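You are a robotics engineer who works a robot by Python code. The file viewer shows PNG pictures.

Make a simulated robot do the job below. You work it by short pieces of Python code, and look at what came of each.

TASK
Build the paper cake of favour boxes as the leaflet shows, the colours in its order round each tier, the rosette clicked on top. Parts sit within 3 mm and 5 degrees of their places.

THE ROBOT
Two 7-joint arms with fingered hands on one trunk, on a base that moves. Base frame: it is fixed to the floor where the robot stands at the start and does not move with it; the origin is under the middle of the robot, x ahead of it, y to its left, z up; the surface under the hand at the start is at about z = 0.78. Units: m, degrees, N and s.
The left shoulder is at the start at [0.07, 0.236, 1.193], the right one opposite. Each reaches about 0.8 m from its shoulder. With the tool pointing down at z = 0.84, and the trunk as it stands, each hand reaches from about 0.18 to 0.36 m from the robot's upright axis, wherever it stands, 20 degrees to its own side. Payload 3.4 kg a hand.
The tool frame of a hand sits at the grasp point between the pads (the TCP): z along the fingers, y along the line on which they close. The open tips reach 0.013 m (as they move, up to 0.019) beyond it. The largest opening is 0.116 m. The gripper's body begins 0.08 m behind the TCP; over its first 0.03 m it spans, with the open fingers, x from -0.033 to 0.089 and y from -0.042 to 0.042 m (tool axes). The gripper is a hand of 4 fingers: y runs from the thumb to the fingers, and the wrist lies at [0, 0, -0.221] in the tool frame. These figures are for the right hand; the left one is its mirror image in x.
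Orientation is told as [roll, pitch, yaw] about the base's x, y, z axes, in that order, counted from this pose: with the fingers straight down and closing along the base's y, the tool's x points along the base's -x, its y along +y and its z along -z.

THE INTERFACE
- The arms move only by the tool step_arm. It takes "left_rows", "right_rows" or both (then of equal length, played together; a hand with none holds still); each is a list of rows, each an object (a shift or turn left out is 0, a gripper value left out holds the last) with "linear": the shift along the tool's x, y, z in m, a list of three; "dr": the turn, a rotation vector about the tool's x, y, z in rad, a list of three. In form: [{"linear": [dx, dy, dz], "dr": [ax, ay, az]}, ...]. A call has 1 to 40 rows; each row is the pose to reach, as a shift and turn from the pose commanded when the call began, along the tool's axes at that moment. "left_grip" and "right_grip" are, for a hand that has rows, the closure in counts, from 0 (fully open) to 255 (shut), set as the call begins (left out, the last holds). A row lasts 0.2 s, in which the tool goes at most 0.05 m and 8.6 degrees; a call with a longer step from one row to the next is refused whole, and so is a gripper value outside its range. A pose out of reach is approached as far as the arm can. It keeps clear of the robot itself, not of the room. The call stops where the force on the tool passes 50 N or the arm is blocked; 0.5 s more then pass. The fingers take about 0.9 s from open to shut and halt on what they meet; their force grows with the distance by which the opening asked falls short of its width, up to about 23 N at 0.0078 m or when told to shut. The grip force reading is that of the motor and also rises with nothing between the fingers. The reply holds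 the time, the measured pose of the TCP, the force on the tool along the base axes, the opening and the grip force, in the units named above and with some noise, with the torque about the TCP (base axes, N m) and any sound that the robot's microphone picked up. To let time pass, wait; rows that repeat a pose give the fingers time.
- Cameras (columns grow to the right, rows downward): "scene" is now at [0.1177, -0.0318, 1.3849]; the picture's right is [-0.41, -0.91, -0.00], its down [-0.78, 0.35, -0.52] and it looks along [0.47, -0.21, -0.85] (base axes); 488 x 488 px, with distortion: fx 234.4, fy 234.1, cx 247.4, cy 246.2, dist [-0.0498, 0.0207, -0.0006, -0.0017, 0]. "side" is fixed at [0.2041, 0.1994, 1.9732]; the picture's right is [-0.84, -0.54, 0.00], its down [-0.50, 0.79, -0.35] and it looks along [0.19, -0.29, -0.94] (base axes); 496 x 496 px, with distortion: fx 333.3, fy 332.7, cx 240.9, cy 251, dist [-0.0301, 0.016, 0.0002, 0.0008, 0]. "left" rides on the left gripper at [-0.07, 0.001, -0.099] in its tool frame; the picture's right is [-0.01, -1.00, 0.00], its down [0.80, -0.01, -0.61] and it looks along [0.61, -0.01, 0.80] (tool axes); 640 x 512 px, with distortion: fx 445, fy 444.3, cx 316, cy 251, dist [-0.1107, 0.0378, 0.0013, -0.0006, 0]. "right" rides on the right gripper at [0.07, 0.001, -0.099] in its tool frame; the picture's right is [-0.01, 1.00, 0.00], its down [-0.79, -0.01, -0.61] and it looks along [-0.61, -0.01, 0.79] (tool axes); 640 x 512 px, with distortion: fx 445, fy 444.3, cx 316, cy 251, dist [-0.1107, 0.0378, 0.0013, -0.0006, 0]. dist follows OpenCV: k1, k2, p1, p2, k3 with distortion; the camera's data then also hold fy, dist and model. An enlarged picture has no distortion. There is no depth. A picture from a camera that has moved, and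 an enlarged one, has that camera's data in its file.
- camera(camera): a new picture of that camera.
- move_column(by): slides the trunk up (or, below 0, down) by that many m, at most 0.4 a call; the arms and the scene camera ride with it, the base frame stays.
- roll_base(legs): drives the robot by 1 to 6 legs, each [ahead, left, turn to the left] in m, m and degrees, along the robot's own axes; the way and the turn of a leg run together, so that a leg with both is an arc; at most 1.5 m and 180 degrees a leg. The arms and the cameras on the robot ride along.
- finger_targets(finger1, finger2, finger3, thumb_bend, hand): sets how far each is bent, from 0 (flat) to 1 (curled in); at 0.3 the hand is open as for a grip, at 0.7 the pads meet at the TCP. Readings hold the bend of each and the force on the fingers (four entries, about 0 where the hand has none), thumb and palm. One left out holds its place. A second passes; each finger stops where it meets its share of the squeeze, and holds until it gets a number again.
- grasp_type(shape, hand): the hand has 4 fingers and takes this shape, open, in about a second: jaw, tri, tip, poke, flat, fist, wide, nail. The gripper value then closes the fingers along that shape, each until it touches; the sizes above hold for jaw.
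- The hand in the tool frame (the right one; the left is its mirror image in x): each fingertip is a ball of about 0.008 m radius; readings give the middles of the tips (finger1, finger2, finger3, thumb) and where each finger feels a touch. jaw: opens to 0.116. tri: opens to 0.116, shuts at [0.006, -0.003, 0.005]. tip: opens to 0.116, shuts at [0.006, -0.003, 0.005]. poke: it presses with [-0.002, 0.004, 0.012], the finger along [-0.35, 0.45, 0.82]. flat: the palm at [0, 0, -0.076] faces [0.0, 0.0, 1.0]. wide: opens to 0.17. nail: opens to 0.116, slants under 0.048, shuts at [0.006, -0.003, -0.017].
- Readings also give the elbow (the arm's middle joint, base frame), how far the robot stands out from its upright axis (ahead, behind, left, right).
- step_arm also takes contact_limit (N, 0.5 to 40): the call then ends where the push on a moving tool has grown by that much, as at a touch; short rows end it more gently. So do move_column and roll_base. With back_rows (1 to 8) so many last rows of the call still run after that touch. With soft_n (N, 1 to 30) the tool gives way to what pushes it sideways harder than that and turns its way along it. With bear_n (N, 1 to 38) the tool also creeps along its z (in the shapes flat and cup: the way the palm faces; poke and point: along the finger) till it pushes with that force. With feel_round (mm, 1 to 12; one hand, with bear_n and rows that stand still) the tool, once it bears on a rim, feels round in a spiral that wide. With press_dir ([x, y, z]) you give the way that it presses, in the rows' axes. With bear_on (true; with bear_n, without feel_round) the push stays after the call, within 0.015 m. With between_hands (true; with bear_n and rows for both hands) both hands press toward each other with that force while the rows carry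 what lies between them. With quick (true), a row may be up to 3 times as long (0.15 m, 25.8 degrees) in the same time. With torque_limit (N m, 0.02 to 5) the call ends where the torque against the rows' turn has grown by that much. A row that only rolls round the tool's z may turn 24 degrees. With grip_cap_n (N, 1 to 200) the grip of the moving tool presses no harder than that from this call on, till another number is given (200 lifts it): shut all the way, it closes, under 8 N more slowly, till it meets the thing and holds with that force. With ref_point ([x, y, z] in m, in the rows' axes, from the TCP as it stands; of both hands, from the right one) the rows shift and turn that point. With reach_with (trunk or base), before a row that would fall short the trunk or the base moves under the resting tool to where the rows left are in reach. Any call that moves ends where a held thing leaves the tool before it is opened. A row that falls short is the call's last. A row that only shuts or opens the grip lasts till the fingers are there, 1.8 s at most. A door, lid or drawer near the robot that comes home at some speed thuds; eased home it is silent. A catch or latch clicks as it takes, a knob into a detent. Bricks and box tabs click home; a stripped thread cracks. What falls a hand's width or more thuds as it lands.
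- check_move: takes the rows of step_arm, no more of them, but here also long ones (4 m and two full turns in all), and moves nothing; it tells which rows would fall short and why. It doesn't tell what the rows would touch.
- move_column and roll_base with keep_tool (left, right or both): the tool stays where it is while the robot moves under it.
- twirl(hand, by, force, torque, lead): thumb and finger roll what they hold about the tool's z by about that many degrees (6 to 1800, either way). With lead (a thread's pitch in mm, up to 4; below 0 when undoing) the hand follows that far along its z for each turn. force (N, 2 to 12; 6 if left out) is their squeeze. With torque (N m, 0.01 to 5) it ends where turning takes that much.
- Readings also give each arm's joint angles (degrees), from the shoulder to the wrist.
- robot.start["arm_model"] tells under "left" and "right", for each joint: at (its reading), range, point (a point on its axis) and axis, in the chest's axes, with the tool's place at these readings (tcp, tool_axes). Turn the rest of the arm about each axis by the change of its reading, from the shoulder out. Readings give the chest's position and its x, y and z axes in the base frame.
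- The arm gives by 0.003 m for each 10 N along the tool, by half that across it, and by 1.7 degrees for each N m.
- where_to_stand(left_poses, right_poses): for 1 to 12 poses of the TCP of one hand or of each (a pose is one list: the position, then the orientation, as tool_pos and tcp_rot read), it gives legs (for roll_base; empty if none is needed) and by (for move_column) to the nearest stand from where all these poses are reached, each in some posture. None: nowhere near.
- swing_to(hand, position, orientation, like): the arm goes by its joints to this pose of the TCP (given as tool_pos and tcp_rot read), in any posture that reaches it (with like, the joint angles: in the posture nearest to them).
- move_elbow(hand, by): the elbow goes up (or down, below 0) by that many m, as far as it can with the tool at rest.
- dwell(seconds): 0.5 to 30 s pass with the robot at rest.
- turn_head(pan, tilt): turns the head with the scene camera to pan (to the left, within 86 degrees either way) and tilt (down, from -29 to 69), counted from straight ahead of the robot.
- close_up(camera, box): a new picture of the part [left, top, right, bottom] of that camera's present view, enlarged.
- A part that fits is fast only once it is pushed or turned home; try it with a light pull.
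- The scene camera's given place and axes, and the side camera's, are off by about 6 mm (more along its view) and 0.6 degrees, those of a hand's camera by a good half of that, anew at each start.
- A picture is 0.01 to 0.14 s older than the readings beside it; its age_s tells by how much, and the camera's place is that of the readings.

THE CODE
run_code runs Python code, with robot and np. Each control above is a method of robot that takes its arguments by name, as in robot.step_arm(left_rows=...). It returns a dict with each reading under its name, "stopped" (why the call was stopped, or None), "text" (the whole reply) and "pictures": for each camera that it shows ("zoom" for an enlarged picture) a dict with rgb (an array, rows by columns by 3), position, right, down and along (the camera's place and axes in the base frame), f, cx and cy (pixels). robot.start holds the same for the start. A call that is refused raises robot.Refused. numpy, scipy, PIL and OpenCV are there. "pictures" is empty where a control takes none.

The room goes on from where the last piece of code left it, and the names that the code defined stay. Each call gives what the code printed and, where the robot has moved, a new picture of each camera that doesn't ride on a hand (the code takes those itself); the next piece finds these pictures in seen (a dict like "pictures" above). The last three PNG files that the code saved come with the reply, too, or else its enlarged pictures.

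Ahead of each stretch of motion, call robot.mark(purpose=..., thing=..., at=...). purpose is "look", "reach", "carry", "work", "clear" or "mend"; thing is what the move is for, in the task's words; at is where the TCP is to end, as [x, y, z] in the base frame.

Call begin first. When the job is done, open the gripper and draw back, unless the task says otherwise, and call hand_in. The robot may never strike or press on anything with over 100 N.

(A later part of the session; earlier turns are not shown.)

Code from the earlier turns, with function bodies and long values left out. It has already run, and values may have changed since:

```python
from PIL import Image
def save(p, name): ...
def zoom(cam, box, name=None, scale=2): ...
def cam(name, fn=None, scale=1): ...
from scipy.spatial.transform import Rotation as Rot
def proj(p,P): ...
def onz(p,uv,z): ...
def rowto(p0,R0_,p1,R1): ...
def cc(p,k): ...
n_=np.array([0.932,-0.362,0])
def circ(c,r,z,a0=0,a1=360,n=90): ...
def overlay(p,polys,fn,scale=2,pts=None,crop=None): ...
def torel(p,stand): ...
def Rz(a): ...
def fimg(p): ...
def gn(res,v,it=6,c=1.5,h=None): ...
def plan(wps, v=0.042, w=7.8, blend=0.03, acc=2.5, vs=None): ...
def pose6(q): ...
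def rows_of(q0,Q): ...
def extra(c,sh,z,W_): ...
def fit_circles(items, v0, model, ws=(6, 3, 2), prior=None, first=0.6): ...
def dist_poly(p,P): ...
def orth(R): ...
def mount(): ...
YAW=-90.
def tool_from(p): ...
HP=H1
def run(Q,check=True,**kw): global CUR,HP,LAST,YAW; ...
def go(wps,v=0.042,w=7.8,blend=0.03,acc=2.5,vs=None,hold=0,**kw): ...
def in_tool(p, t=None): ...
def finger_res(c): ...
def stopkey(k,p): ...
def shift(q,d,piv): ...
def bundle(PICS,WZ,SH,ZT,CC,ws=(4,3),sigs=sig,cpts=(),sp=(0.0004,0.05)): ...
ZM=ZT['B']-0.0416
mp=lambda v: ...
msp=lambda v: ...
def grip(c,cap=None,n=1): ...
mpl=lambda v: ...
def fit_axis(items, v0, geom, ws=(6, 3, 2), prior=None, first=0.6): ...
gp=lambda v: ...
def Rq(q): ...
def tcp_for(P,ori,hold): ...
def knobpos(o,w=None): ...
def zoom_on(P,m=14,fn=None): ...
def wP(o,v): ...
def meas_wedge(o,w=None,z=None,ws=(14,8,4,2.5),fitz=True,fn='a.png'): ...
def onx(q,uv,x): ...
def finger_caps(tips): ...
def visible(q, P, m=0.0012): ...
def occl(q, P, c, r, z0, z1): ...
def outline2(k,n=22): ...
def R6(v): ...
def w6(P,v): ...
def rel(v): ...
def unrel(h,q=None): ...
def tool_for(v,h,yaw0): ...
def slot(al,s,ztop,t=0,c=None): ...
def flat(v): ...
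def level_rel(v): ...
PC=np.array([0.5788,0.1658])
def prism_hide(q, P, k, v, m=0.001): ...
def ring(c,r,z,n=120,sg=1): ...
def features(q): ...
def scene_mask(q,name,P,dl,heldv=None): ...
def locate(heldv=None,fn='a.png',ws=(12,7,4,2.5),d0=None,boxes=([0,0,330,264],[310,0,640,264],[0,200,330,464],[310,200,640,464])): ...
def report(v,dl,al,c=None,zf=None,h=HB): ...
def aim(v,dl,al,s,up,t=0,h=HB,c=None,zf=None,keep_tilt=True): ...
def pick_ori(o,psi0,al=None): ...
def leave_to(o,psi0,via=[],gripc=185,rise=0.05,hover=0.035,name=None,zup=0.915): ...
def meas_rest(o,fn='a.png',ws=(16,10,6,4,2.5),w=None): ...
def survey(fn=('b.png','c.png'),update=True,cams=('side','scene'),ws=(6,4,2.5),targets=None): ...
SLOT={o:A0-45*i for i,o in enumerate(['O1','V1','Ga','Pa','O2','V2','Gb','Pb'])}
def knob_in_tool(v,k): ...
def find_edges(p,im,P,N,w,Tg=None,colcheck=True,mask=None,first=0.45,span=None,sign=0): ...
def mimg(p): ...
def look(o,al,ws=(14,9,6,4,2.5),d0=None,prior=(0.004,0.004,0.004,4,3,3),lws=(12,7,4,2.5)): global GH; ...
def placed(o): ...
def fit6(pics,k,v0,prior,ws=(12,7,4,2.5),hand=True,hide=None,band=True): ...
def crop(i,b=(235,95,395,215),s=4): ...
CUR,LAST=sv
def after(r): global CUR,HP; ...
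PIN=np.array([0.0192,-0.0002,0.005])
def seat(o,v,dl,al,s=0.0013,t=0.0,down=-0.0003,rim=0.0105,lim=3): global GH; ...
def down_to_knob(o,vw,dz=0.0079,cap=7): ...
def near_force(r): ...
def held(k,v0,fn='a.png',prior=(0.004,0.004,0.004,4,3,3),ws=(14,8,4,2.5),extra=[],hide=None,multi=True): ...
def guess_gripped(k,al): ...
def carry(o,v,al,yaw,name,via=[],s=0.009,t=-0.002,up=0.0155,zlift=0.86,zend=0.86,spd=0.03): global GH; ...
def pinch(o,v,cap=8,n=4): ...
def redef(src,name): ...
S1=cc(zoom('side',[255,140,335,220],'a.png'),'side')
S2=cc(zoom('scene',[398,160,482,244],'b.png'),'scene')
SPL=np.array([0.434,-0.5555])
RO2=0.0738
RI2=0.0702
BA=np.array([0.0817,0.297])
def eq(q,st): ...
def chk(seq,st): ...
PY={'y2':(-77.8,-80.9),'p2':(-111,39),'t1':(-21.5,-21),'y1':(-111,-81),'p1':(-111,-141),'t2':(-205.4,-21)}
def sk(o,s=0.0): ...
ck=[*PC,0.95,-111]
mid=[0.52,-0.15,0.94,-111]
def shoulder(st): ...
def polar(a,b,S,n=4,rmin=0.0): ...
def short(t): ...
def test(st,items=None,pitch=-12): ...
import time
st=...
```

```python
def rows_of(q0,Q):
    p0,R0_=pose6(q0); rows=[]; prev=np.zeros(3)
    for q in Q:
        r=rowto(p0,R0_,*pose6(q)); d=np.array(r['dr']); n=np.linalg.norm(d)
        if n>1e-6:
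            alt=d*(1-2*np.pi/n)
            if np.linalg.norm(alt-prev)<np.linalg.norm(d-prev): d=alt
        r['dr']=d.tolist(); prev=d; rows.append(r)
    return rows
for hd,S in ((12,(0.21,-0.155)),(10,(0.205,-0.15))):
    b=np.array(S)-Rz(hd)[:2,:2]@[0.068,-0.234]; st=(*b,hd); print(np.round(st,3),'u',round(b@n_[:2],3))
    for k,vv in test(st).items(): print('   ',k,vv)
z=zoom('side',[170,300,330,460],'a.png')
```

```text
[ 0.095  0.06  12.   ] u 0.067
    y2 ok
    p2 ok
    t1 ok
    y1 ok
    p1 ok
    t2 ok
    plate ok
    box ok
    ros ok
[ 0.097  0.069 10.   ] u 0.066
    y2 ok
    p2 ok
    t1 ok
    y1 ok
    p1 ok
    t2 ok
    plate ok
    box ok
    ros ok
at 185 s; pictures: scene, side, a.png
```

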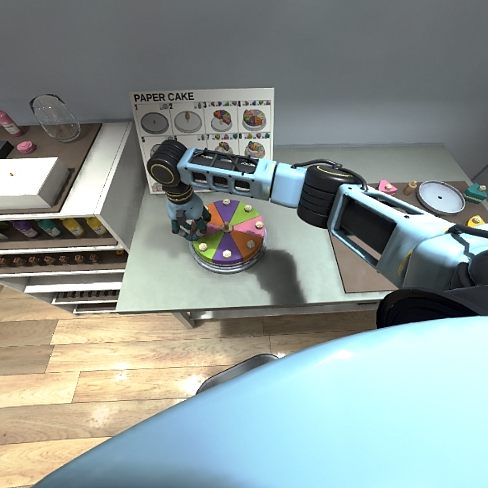

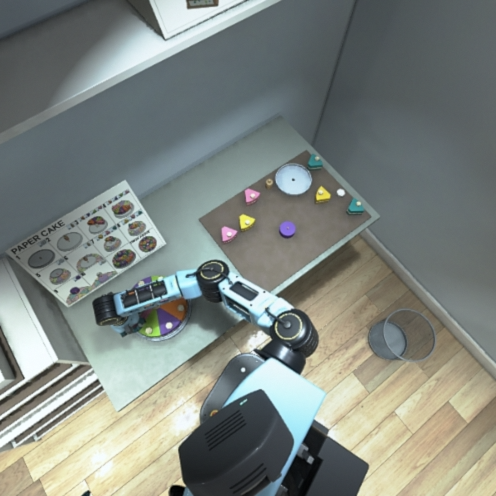

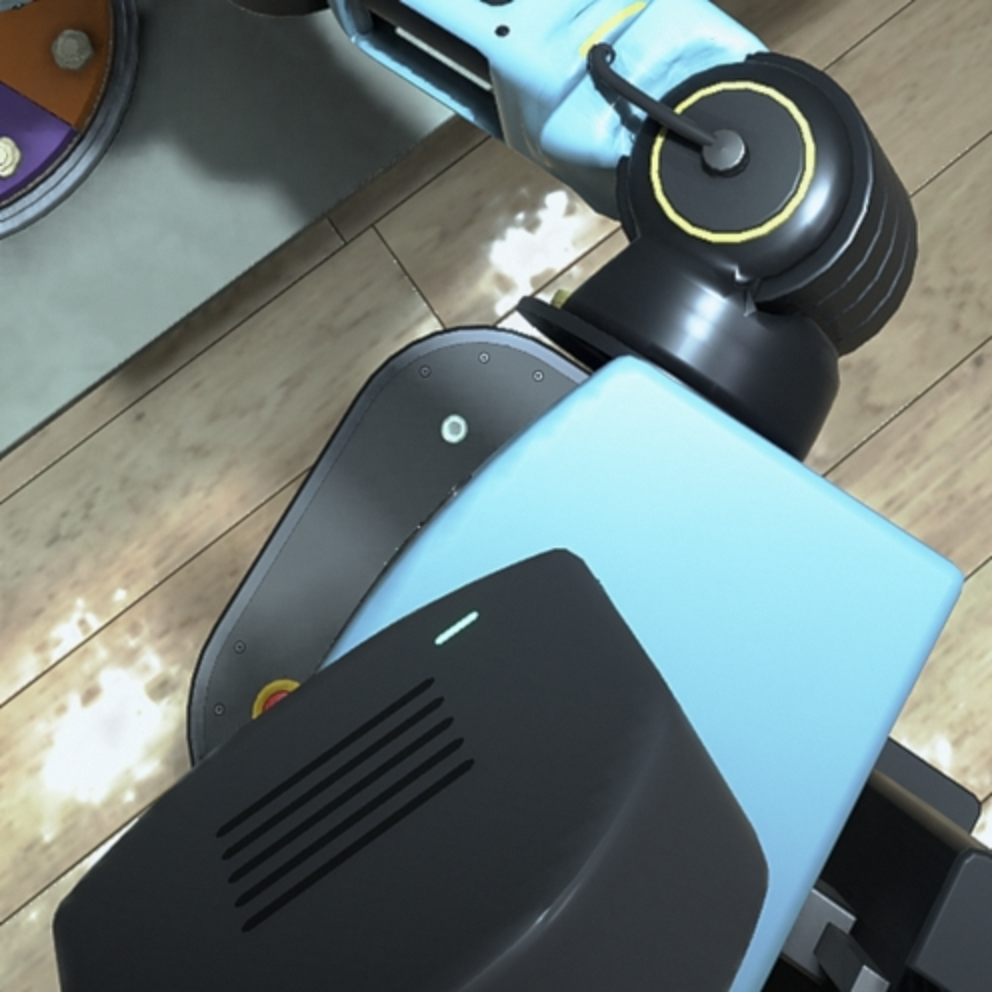

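```python
STB=(0.095,0.06,12)
robot.mark(purpose='reach',thing='small plate',at=[*SPL,0.795])
h=eq([*SPL,0.895,-135,0,0],STB); u=h.copy(); l=CUR.copy(); l[2]=0.93
s0=CUR.copy(); s0[2]+=0.0004; st_=CUR.copy(); st_[2]+=0.002
m=(l+h)/2; m[2]=0.93
Q=plan([st_,l,m,h],vs=[0.03,0.044,0.044],blend=0.035)
r=run(np.vstack([s0,st_,Q]),right_grip=185)
_=survey(fn=('b.png','c.png'))
```

```text
t 191.2 stop None pos [0.2881, -0.3773, 0.8898] rot [-0.3, 0.3, -147.0] F [0.1, -0.6, 1.1] T [0.01, -0.01, -0.01] w 0.0325 gf 0.0
   q [51.6, 114.8, -86.5, 85.1, 110.8, -60.7, 22.1] elbow [0.0827, -0.2024, 1.2527] chest [0.0801, 0.2938, 1.1948] ff [0.0, 0.2, 0.0, 0.0, 0.1, 0.0]
   >> right joints allow a turn about the tool's z of: [150.0, -190.0]
   rows 23 err mm [ 2.6 -0.5 -5.1] deg [ 0.11 -0.27  0.33]
side plate shift mm [-1.23 -0.22] in 57 of 104
   O1 radial 2.3 tang 0.6 (knob -0.1) turn -0.41 in 68 of 68
   V1 radial 2.5 tang 0.8 (knob 1.0) turn 0.13 in 60 of 68
   G2 radial 0.3 tang 1.0 (knob 1.1) turn 0.06 in 63 of 63
   P2 radial 1.6 tang 0.7 (knob 1.0) turn 0.17 in 73 of 73
   O2 radial -0.4 tang -0.2 (knob 0.8) turn 0.62 in 111 of 111
   V2 radial -0.5 tang -0.0 (knob -0.3) turn -0.16 in 112 of 112
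   G1 radial 0.5 tang -0.9 (knob -0.5) turn 0.26 in 80 of 80
   P1 radial 0.7 tang 0.1 (knob -0.2) turn -0.20 in 64 of 64
scene plate shift mm [0.25 0.55] in 97 of 112
   O1 radial 1.3 tang 0.5 (knob -0.1) turn -0.42 in 59 of 59
   V1 radial 1.8 tang -0.1 (knob 0.1) turn 0.12 in 57 of 59
   G2 radial 0.4 tang -0.1 (knob -0.1) turn -0.00 in 59 of 59
   P2 radial 2.3 tang -0.1 (knob 0.2) turn 0.19 in 73 of 73
   O2 radial 0.8 tang -0.1 (knob 0.9) turn 0.61 in 117 of 117
   V2 radial 0.5 tang 0.6 (knob 0.7) turn 0.09 in 117 of 117
   G1 radial 0.5 tang 0.3 (knob 0.7) turn 0.22 in 107 of 107
   P1 radial -0.1 tang 0.7 (knob 0.5) turn -0.17 in 62 of 62
at 191 s; pictures: scene, side, b.png, c.png
```

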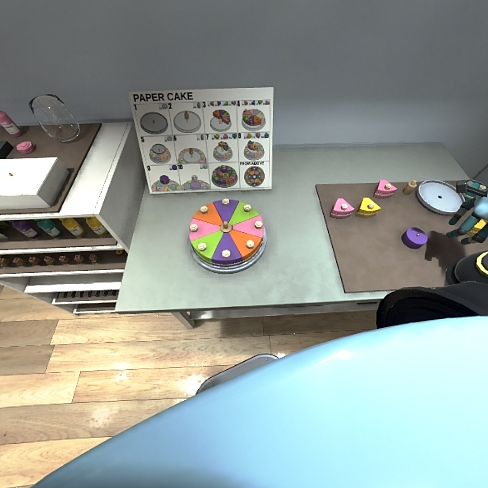

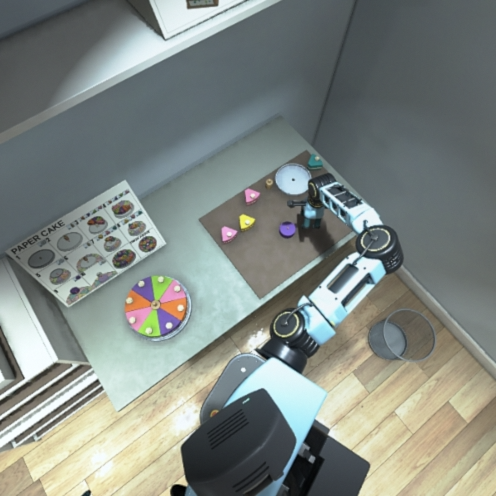

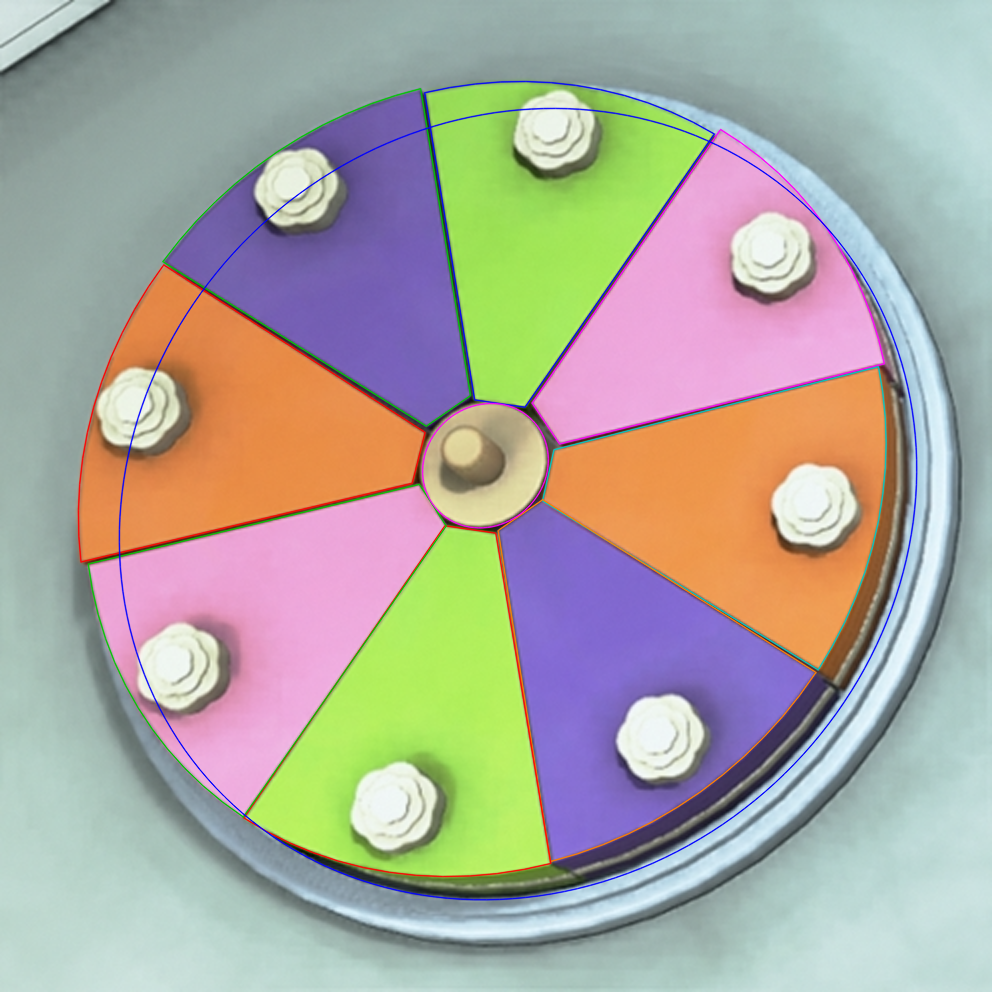

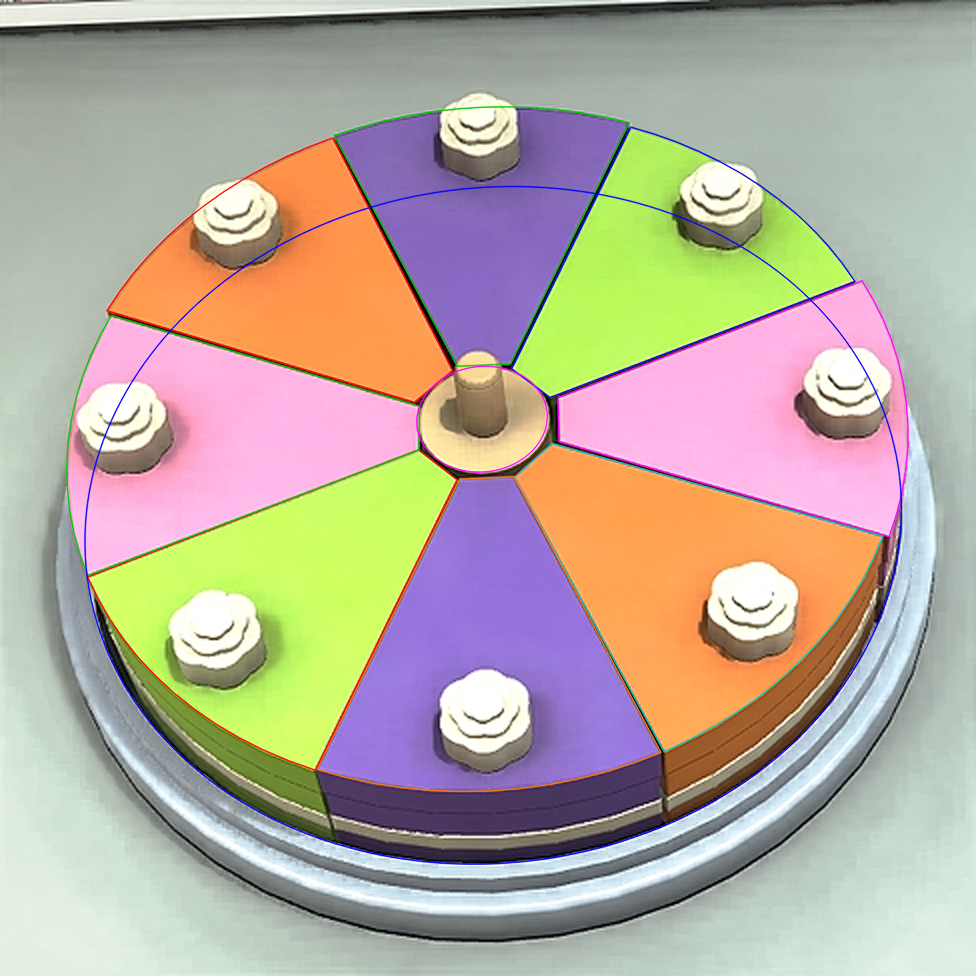

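```python
_=survey(fn=None,cams=('scene',))
d=np.array(STB[:2])-BA; a=Rz(-6)[:2,:2]@d/np.sinc(6/180)
robot.mark(purpose='reach',thing='small plate',at=[*SPL,0.795])
r=robot.roll_base(legs=[[float(a[0]),float(a[1]),12.0]]); YAW+=12; after(r)
print([l for l in r['text'].split('\n') if l.startswith(('robot x','stands'))]); print(CUR); save(HP,'a.png')
```

```text
scene plate shift mm [0.25 0.55] in 98 of 114
   O1 radial 1.3 tang 0.5 (knob -0.1) turn -0.42 in 59 of 59
   V1 radial 1.8 tang -0.1 (knob 0.1) turn 0.12 in 57 of 59
   G2 radial 0.4 tang -0.1 (knob -0.1) turn -0.00 in 59 of 59
   P2 radial 2.3 tang -0.1 (knob 0.2) turn 0.19 in 73 of 73
   O2 radial 0.8 tang -0.1 (knob 0.9) turn 0.61 in 117 of 117
   V2 radial 0.5 tang 0.6 (knob 0.7) turn 0.08 in 117 of 117
   G1 radial 0.5 tang 0.3 (knob 0.7) turn 0.24 in 107 of 107
   P1 radial -0.1 tang 0.8 (knob 0.4) turn -0.20 in 61 of 61
t 193.5 stop None pos [0.434, -0.5574, 0.8879] rot [-0.4, 0.2, -135.1] F [0.5, 0.4, 0.2] T [0.02, 0.04, 0.0] w 0.0325 gf 0.1
   q [51.6, 114.8, -86.5, 85.1, 110.8, -60.7, 22.1] elbow [0.1971, -0.4271, 1.2521] chest [0.0934, 0.0558, 1.1961] ff [0.1, 0.1, 0.1, 0.0, 0.1, 0.1]
['robot x, y, heading: [0.0937, 0.0572, 11.9]', 'stands out: [0.364, 0.263, 0.568, 0.737]']
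[   0.4349   -0.5568    0.8895 -135.1027   -0.3689    0.4686]
at 194 s; pictures: scene, side, a.png
```

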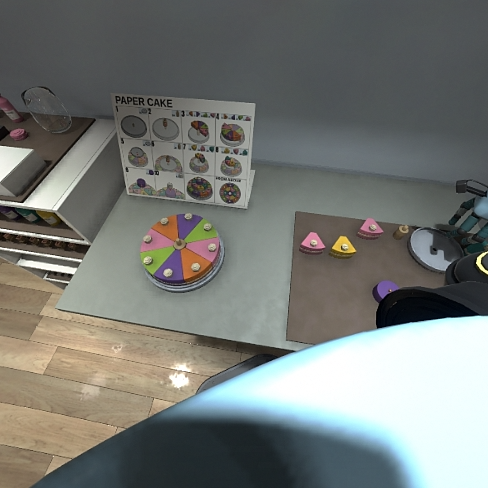

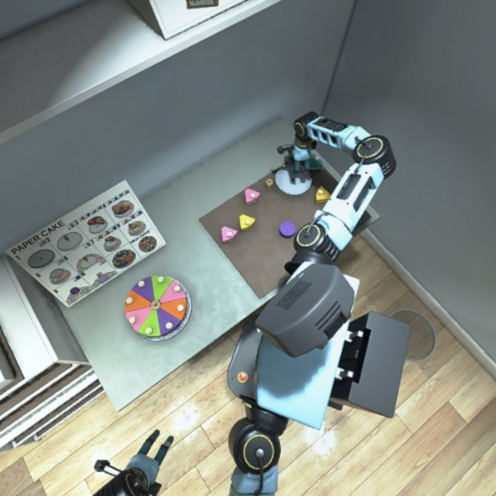

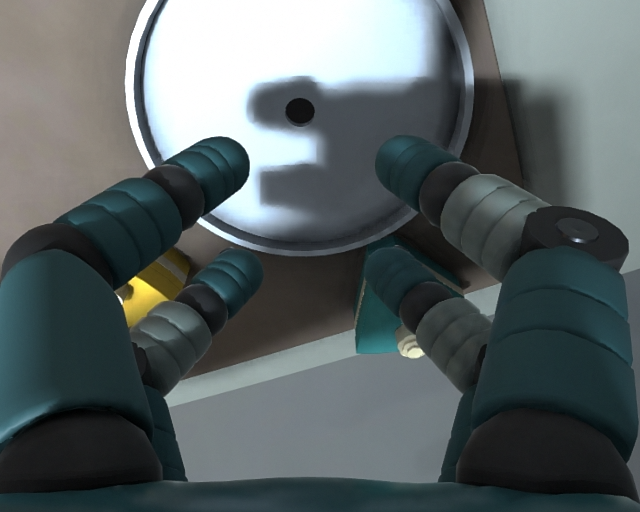

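```python
STB=(0.0937,0.0572,11.9); SHO=shoulder(STB)
r=robot.grasp_type(shape='wide',hand='right'); after(r); print(r['right_fingertips'],r['right_bend'])
def plate_pts(u,h,r,N): return (N*r+[0,0,h])@Rot.from_rotvec([u[3],u[4],0]).as_matrix().T+u[:3]
def fit_plate(qs,u0,prior,ws=(10,6,3,2),free=False,hand=True,fn=None,first=0.7):
    u=np.r_[u0[:5],RO2,RI2,0.0065]; u0=u.copy(); pr=np.r_[prior,[0.002 if free else 1e-6]*3]
    an=np.radians(np.arange(0,360,3.)); N=np.c_[np.cos(an),np.sin(an),0*an]
    G=lambda u:[(0.012,u[5],1,'out'),(0.012,u[6],-1,'in'),(0.004,u[6],1,'floor'),(0.004,u[7],1,'hole'),(0.0,u[5],1,'foot')]
    for w in ws:
        M=[]
        for q in qs:
            for ci,(h,rr,sg,nm) in enumerate(G(u)):
                P=plate_pts(u,h,rr,N); D=q['position']-P; fac=(D*N).sum(1)/np.linalg.norm(D,axis=1)
                m=visible(q,P,0.003) if hand else np.ones(len(N),bool)
                if nm=='in': m&=(fac<-0.2)&(w<3.5)
                if nm=='floor': m&=(fac<-0.35)&(w<3.5)
                if nm=='foot': m&=(fac>0.35)&(w<3.5)
                if nm=='out': m&=(fac<0.1)|(w<3.5)
                if nm=='hole': m&=np.arange(len(N))%4==0
                if m.sum()<3: continue
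                e,n,ok=find_edges(q,fimg(q),P,N*sg,w,colcheck=False,first=first,mask=m)
                if ok.sum()>3: M.append((q,ci,N[ok],e[ok],n[ok]))
        def res(x):
            g=G(x); r=np.concatenate([((proj(q,plate_pts(x,g[ci][0],g[ci][1],Nn))-e)*n).sum(1)/0.6 for q,ci,Nn,e,n in M]); return np.r_[r,(x-u0)/pr],len(r)
        u,r,cov=gn(res,u,c=max(1,w/2))
    print('plate',np.round(u[:3]*1000,1),'tilt',np.round(np.degrees(u[3:5]),2),np.round(u[5:]*1000,2),'in',int((np.abs(r)<2).sum()),'of',len(r),'sd',np.round(np.sqrt(np.diag(cov))[:3]*1000,2),[(G(u)[m[1]][3],len(m[2])) for m in M])
    if fn: overlay(qs[0],[plate_pts(u,h,rr,N) for h,rr,sg,nm in G(u)],fn,scale=1.6,pts=np.vstack([m[3] for m in M if m[0] is qs[0]]))
    return u
q=cc(zoom('right',[110,0,490,304]),'right')
c0=onz(cc(HP,'right'),np.array([[300,111.]]),ZM+0.004)[0]; print(c0)
UP=fit_plate([q],np.r_[c0[:2],ZM,0,0],[0.004,0.004,0.001,0.002,0.002],free=True,fn='a.png')
UP=fit_plate([q],UP,[0.004,0.004,0.002,0.002,0.002],ws=(3,2))
```

```text
t 194.4 stop None pos [0.4344, -0.5573, 0.89] rot [-0.2, 0.2, -135.0] F [-0.7, 0.0, -0.1] T [0.0, -0.01, -0.02] w 0.1678 gf 0.0
   q [51.6, 114.8, -86.5, 85.2, 110.8, -60.7, 22.2] elbow [0.1971, -0.4271, 1.2521] chest [0.0931, 0.0573, 1.1962] ff [0.1, 0.1, 0.0, 0.0, 0.0, 0.0]
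[[0.0185, 0.0918, -0.0112], [-0.019, 0.092, -0.0109], [-0.0195, -0.0915, -0.0114], [0.0191, -0.0932, -0.0113]] [0.01, 0.01, 0.01, 0.01]
[ 0.4296 -0.5494  0.7925]
plate [ 429.8 -550.4  788.9] tilt [0.01 0.09] [73.09 70.46  6.83] in 141 of 164 sd [0.26 0.21 0.93] [('out', 87), ('in', 27), ('floor', 19), ('hole', 23)]
plate [ 429.4 -550.8  787. ] tilt [-0.05  0.21] [73.8 70.2  6.5] in 136 of 171 sd [0.04 0.04 0.06] [('out', 87), ('in', 33), ('floor', 20), ('hole', 23)]
at 194 s; pictures: scene, side, a.png
```

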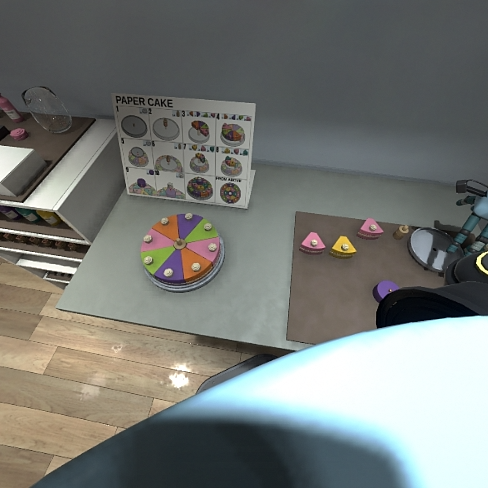

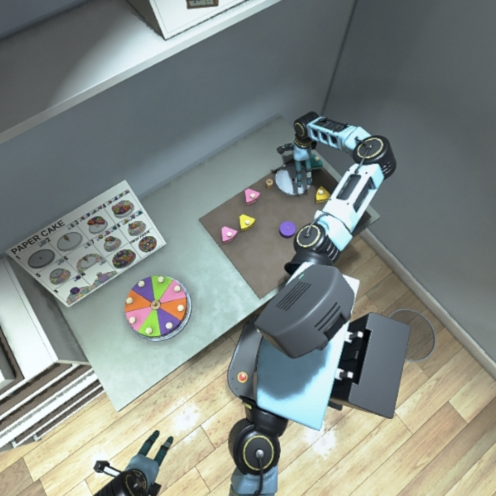

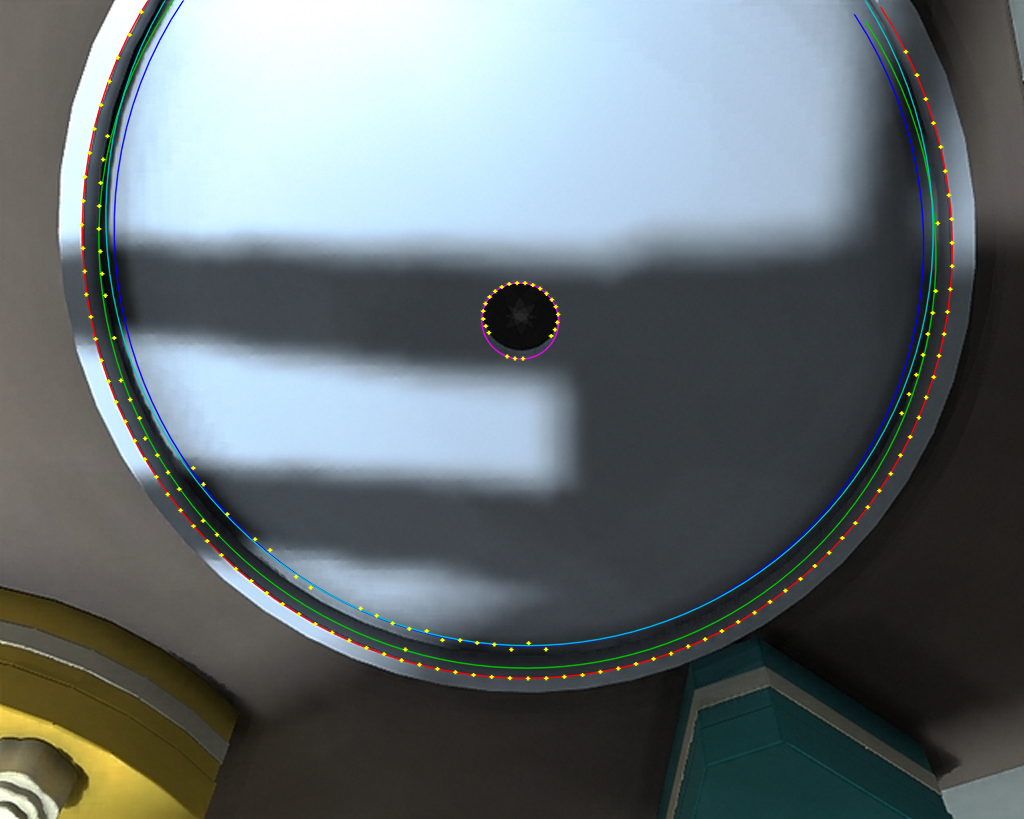

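```python
S4=cc(zoom('scene',[390,212,462,284],'a.png'),'scene')
z=zoom('right',[260,80,340,144],None); im=np.asarray(z['rgb']).astype(float); Image.fromarray((255*(im/255)**0.45).astype(np.uint8)).resize((960,768),Image.BICUBIC).save('b.png')
z=zoom('scene',[116,140,190,204],'c.png')
```

```text
at 194 s; pictures: a.png, b.png, c.png
```

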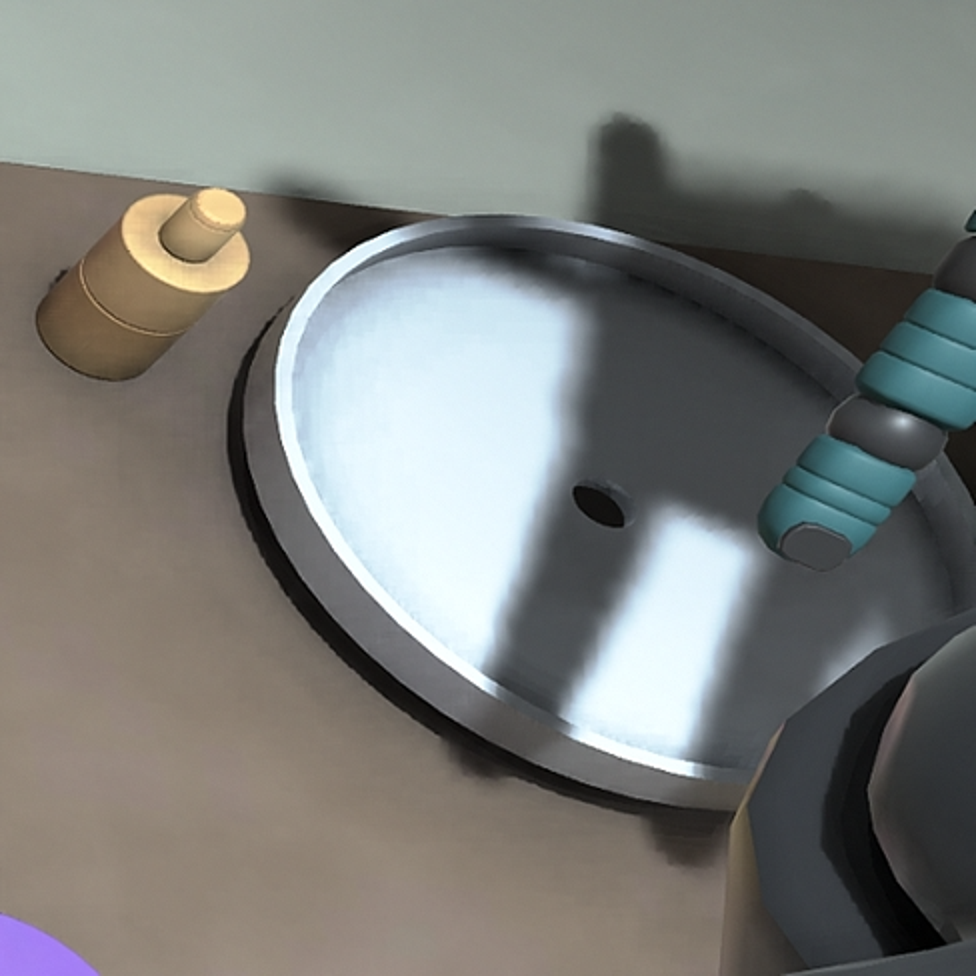

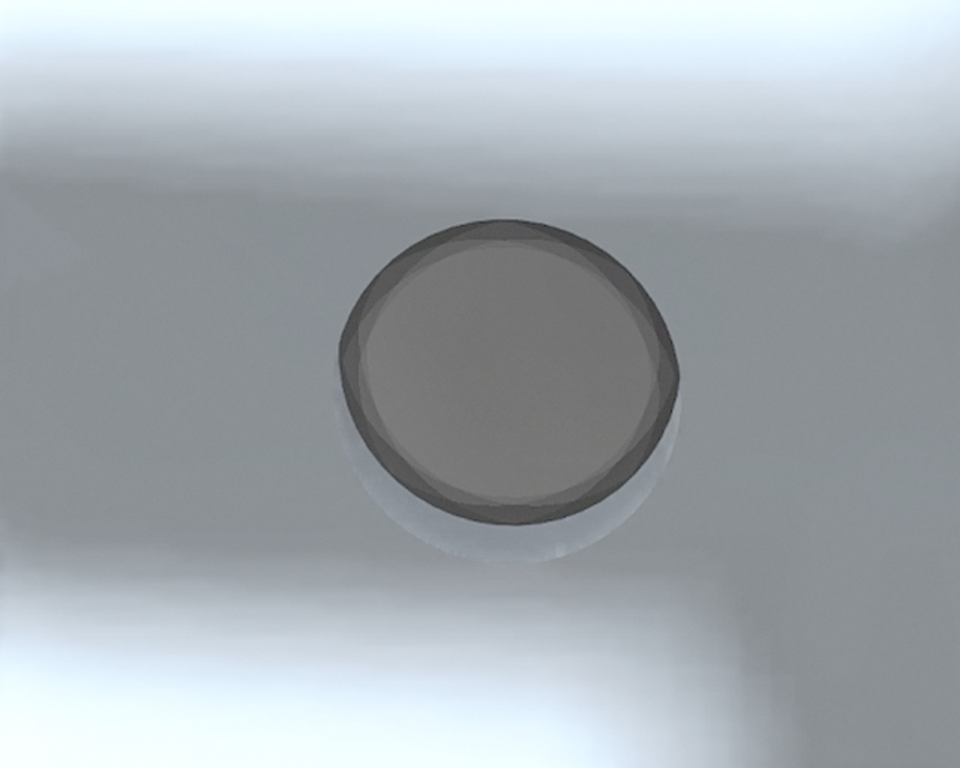

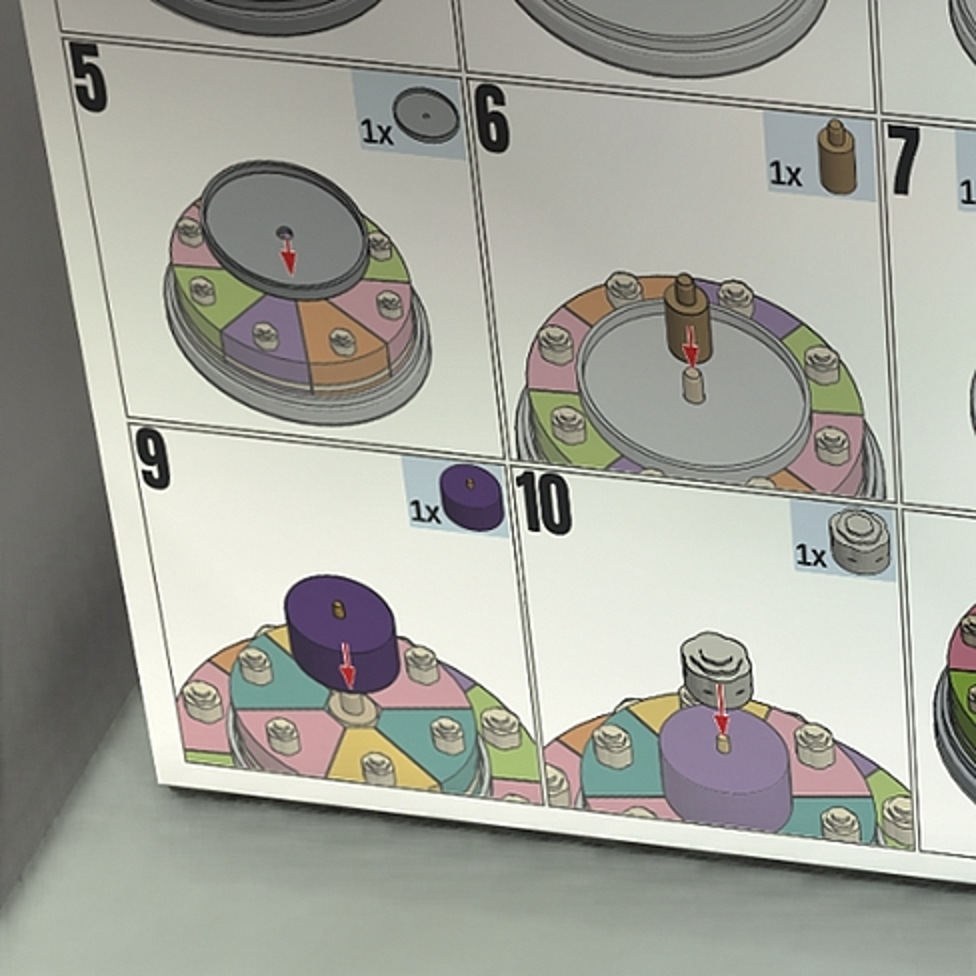

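```python
RO2=0.0734; RI2=0.0698
q=cc(zoom('right',[110,0,490,304]),'right')
UP=fit_plate([q],np.array([0.4312,-0.5487,0.7962,0,0]),[0.004,0.004,0.003,0.002,0.002],ws=(5,3,2),fn='a.png')
UP2=fit_plate([q,S1,S4],UP,[0.004,0.004,0.003,0.002,0.002],ws=(4,3,2),free=True,hand=False)
z=zoom('side',[262,112,342,202],'b.png')
z=zoom('scene',[408,170,488,270],'c.png')
```

```text
plate [ 432.2 -548.5  797.5] tilt [0.07 0.07] [73.4 69.8  6.5] in 228 of 231 sd [0.03 0.03 0.04] [('out', 87), ('in', 78), ('floor', 36), ('hole', 22)]
plate [ 432.2 -548.6  797.4] tilt [0.11 0.05] [73.37 69.84  6.49] in 688 of 704 sd [0.02 0.02 0.04] [('out', 87), ('in', 77), ('floor', 36), ('hole', 22), ('out', 120), ('in', 50), ('floor', 38), ('hole', 30), ('foot', 30), ('out', 82), ('in', 32), ('floor', 29), ('hole', 26), ('foot', 37)]
at 194 s; pictures: a.png, b.png, c.png
```

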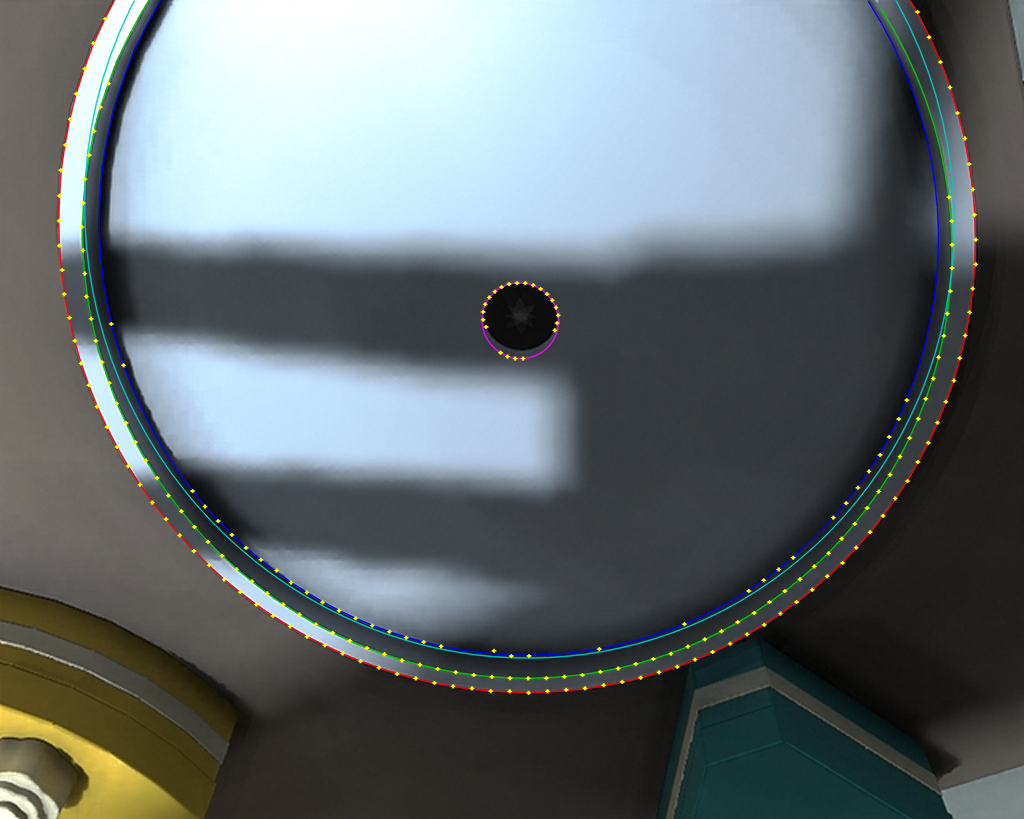

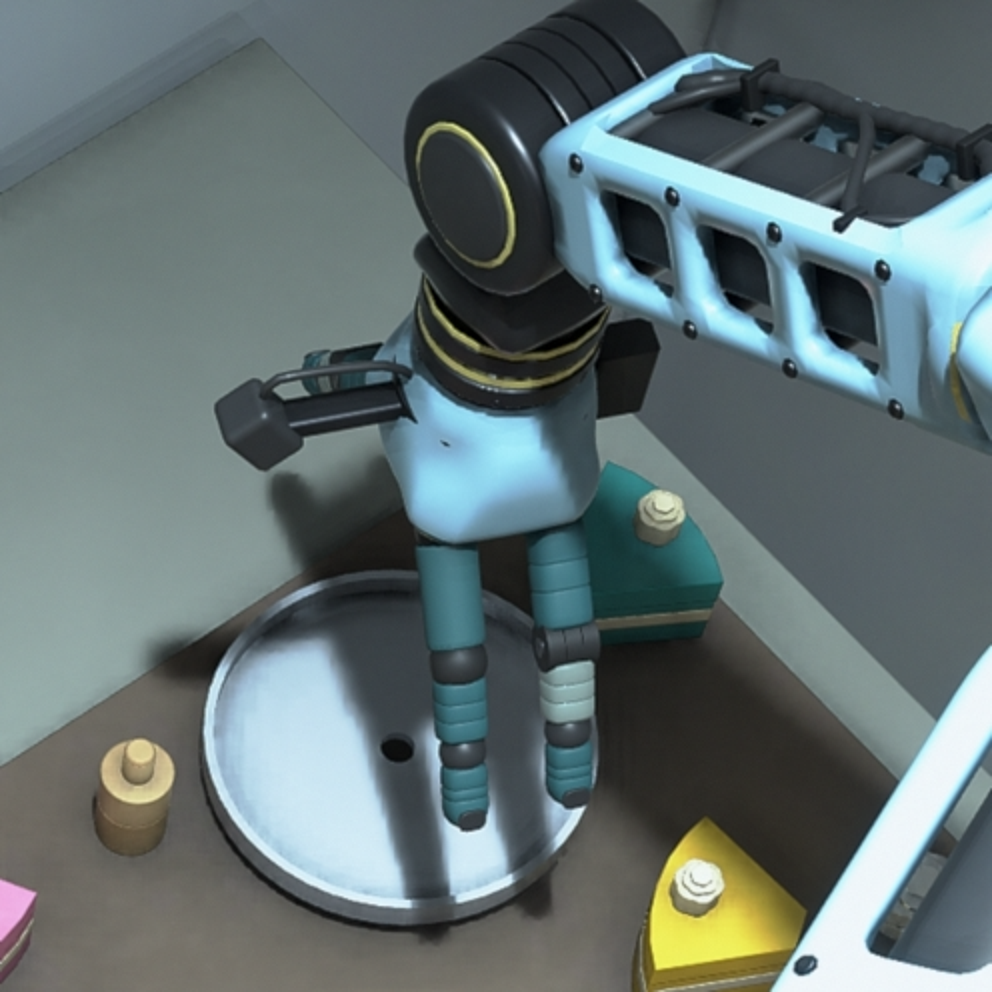

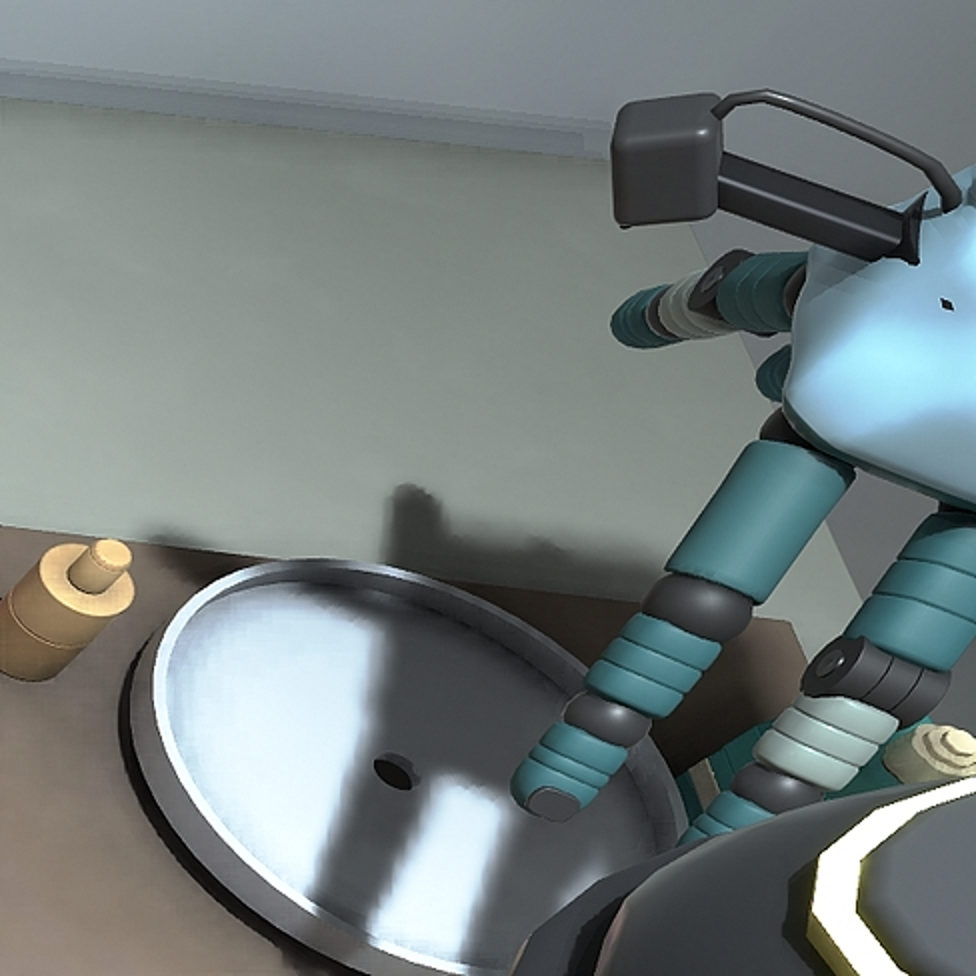

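```python
pl=cam('left'); save(pl,'a.png'); pr_=cam('right'); save(pr_,'b.png')
z=zoom('side',[85,420,185,496],'c.png')
```

```text
at 194 s; pictures: a.png, b.png, c.png
```

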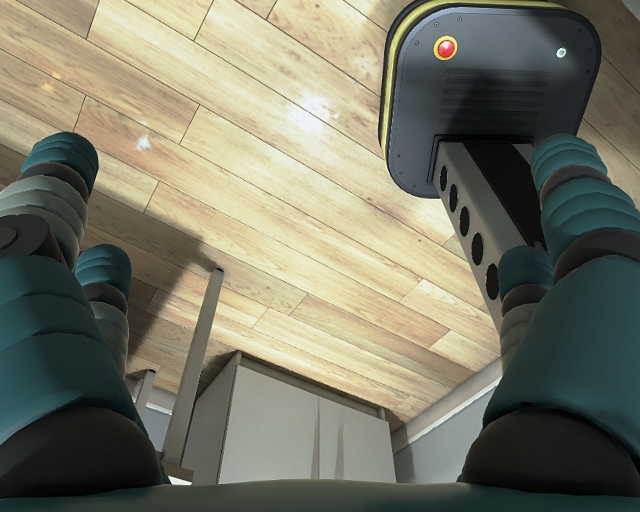

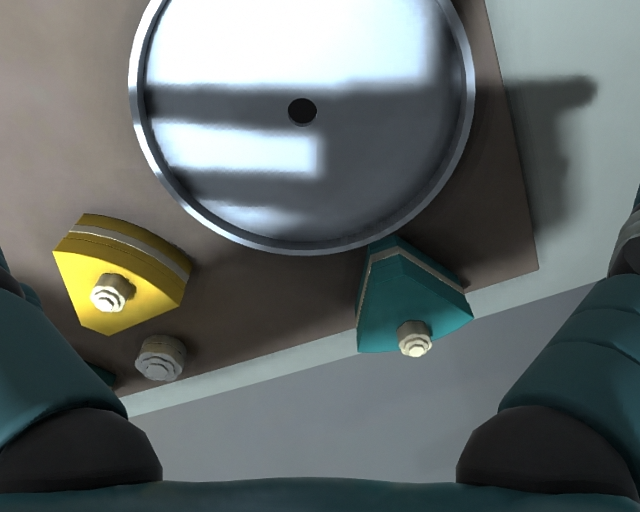

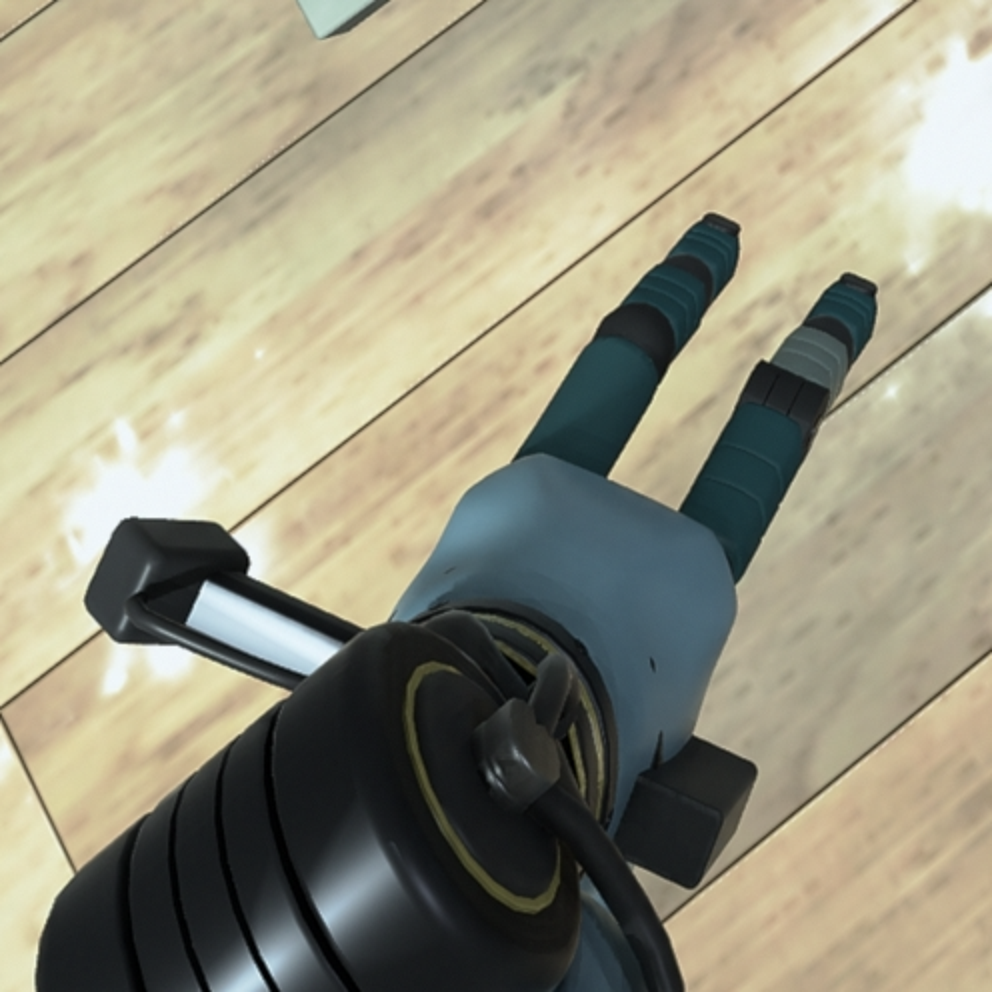

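```python
def finger_caps(tips):
    C=[]
    for x,y,z in tips:
        s=np.sign(y); x=np.sign(x)*0.0187; a=abs(y); base=np.array([x,s*0.028,-0.08])
        if a>0.067:
            tip=np.array([x,y,z]); C+=[(tip,tip+(base-tip)*0.2,0.0095),(tip+(base-tip)*0.2,tip+(base-tip)*0.5+[0,s*0.003,0],0.012),(tip+(base-tip)*0.5+[0,s*0.003,0],base,0.0135)]; continue
        tip=np.array([x,y,0.0045]); kn=np.array([x,s*(0.0472+(a-0.028)*0.45),-0.0438]); md=np.array([x,s*(0.0352+(a-0.028)*0.8),-0.0113])
        C+=[(tip,md,0.0088),(md,kn,0.0112),(kn,base,0.0135)]
    return C
def see_plate(u0,prior=(0.004,0.004,0.003,0.003,0.003),ws=(8,5,3,2),fn='a.png'):
    qs=[cc(zoom('right',b),'right') for b in ([0,0,640,512],)]
    u=fit_plate(qs,u0,list(prior),ws=ws,fn=fn); R=Rq(CUR)
    print('   plate in tool mm',np.round(R.T@(u[:3]-CUR[:3])*1000,1),'axis',np.round(np.degrees((R.T@Rot.from_rotvec([u[3],u[4],0]).as_matrix()[:,2])[:2]),2)); return u
robot.mark(purpose='reach',thing='small plate',at=[UP[0],UP[1],0.8005])
tg=np.array([UP[0],UP[1],0.8008,-135,0,0]); t1=tg.copy(); t1[2]+=0.04
r=go([t1,tg],vs=[0.028,0.016],blend=0.02,acc=2)
UP=see_plate(UP)
```

```text
t 196.4 stop None pos [0.4332, -0.5502, 0.7998] rot [-0.1, -0.2, -135.2] F [-0.1, -0.6, -0.3] T [-0.02, 0.03, -0.02] w 0.1668 gf 0.0
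   q [49.6, 104.4, -97.5, 79.0, 113.6, -47.5, 21.5] elbow [0.2343, -0.4343, 1.2203] chest [0.0932, 0.0572, 1.1962] ff [0.0, 0.0, 0.0, 0.0, 0.0, 0.0]
   >> right joints allow a turn about the tool's z of: [150.0, -190.0]
   rows 7 err mm [ 0.7 -1.3 -1.8] deg [-0.03 -0.14 -0.1 ]
plate [ 432.4 -549.8  795.9] tilt [ 0.13 -0.03] [73.4 69.8  6.5] in 204 of 206 sd [0.03 0.03 0.03] [('out', 62), ('in', 59), ('floor', 54), ('hole', 23)]
   plate in tool mm [-0.4 -0.4  3.2] axis [-0.21 -0.08]
at 196 s; pictures: scene, side, a.png
```

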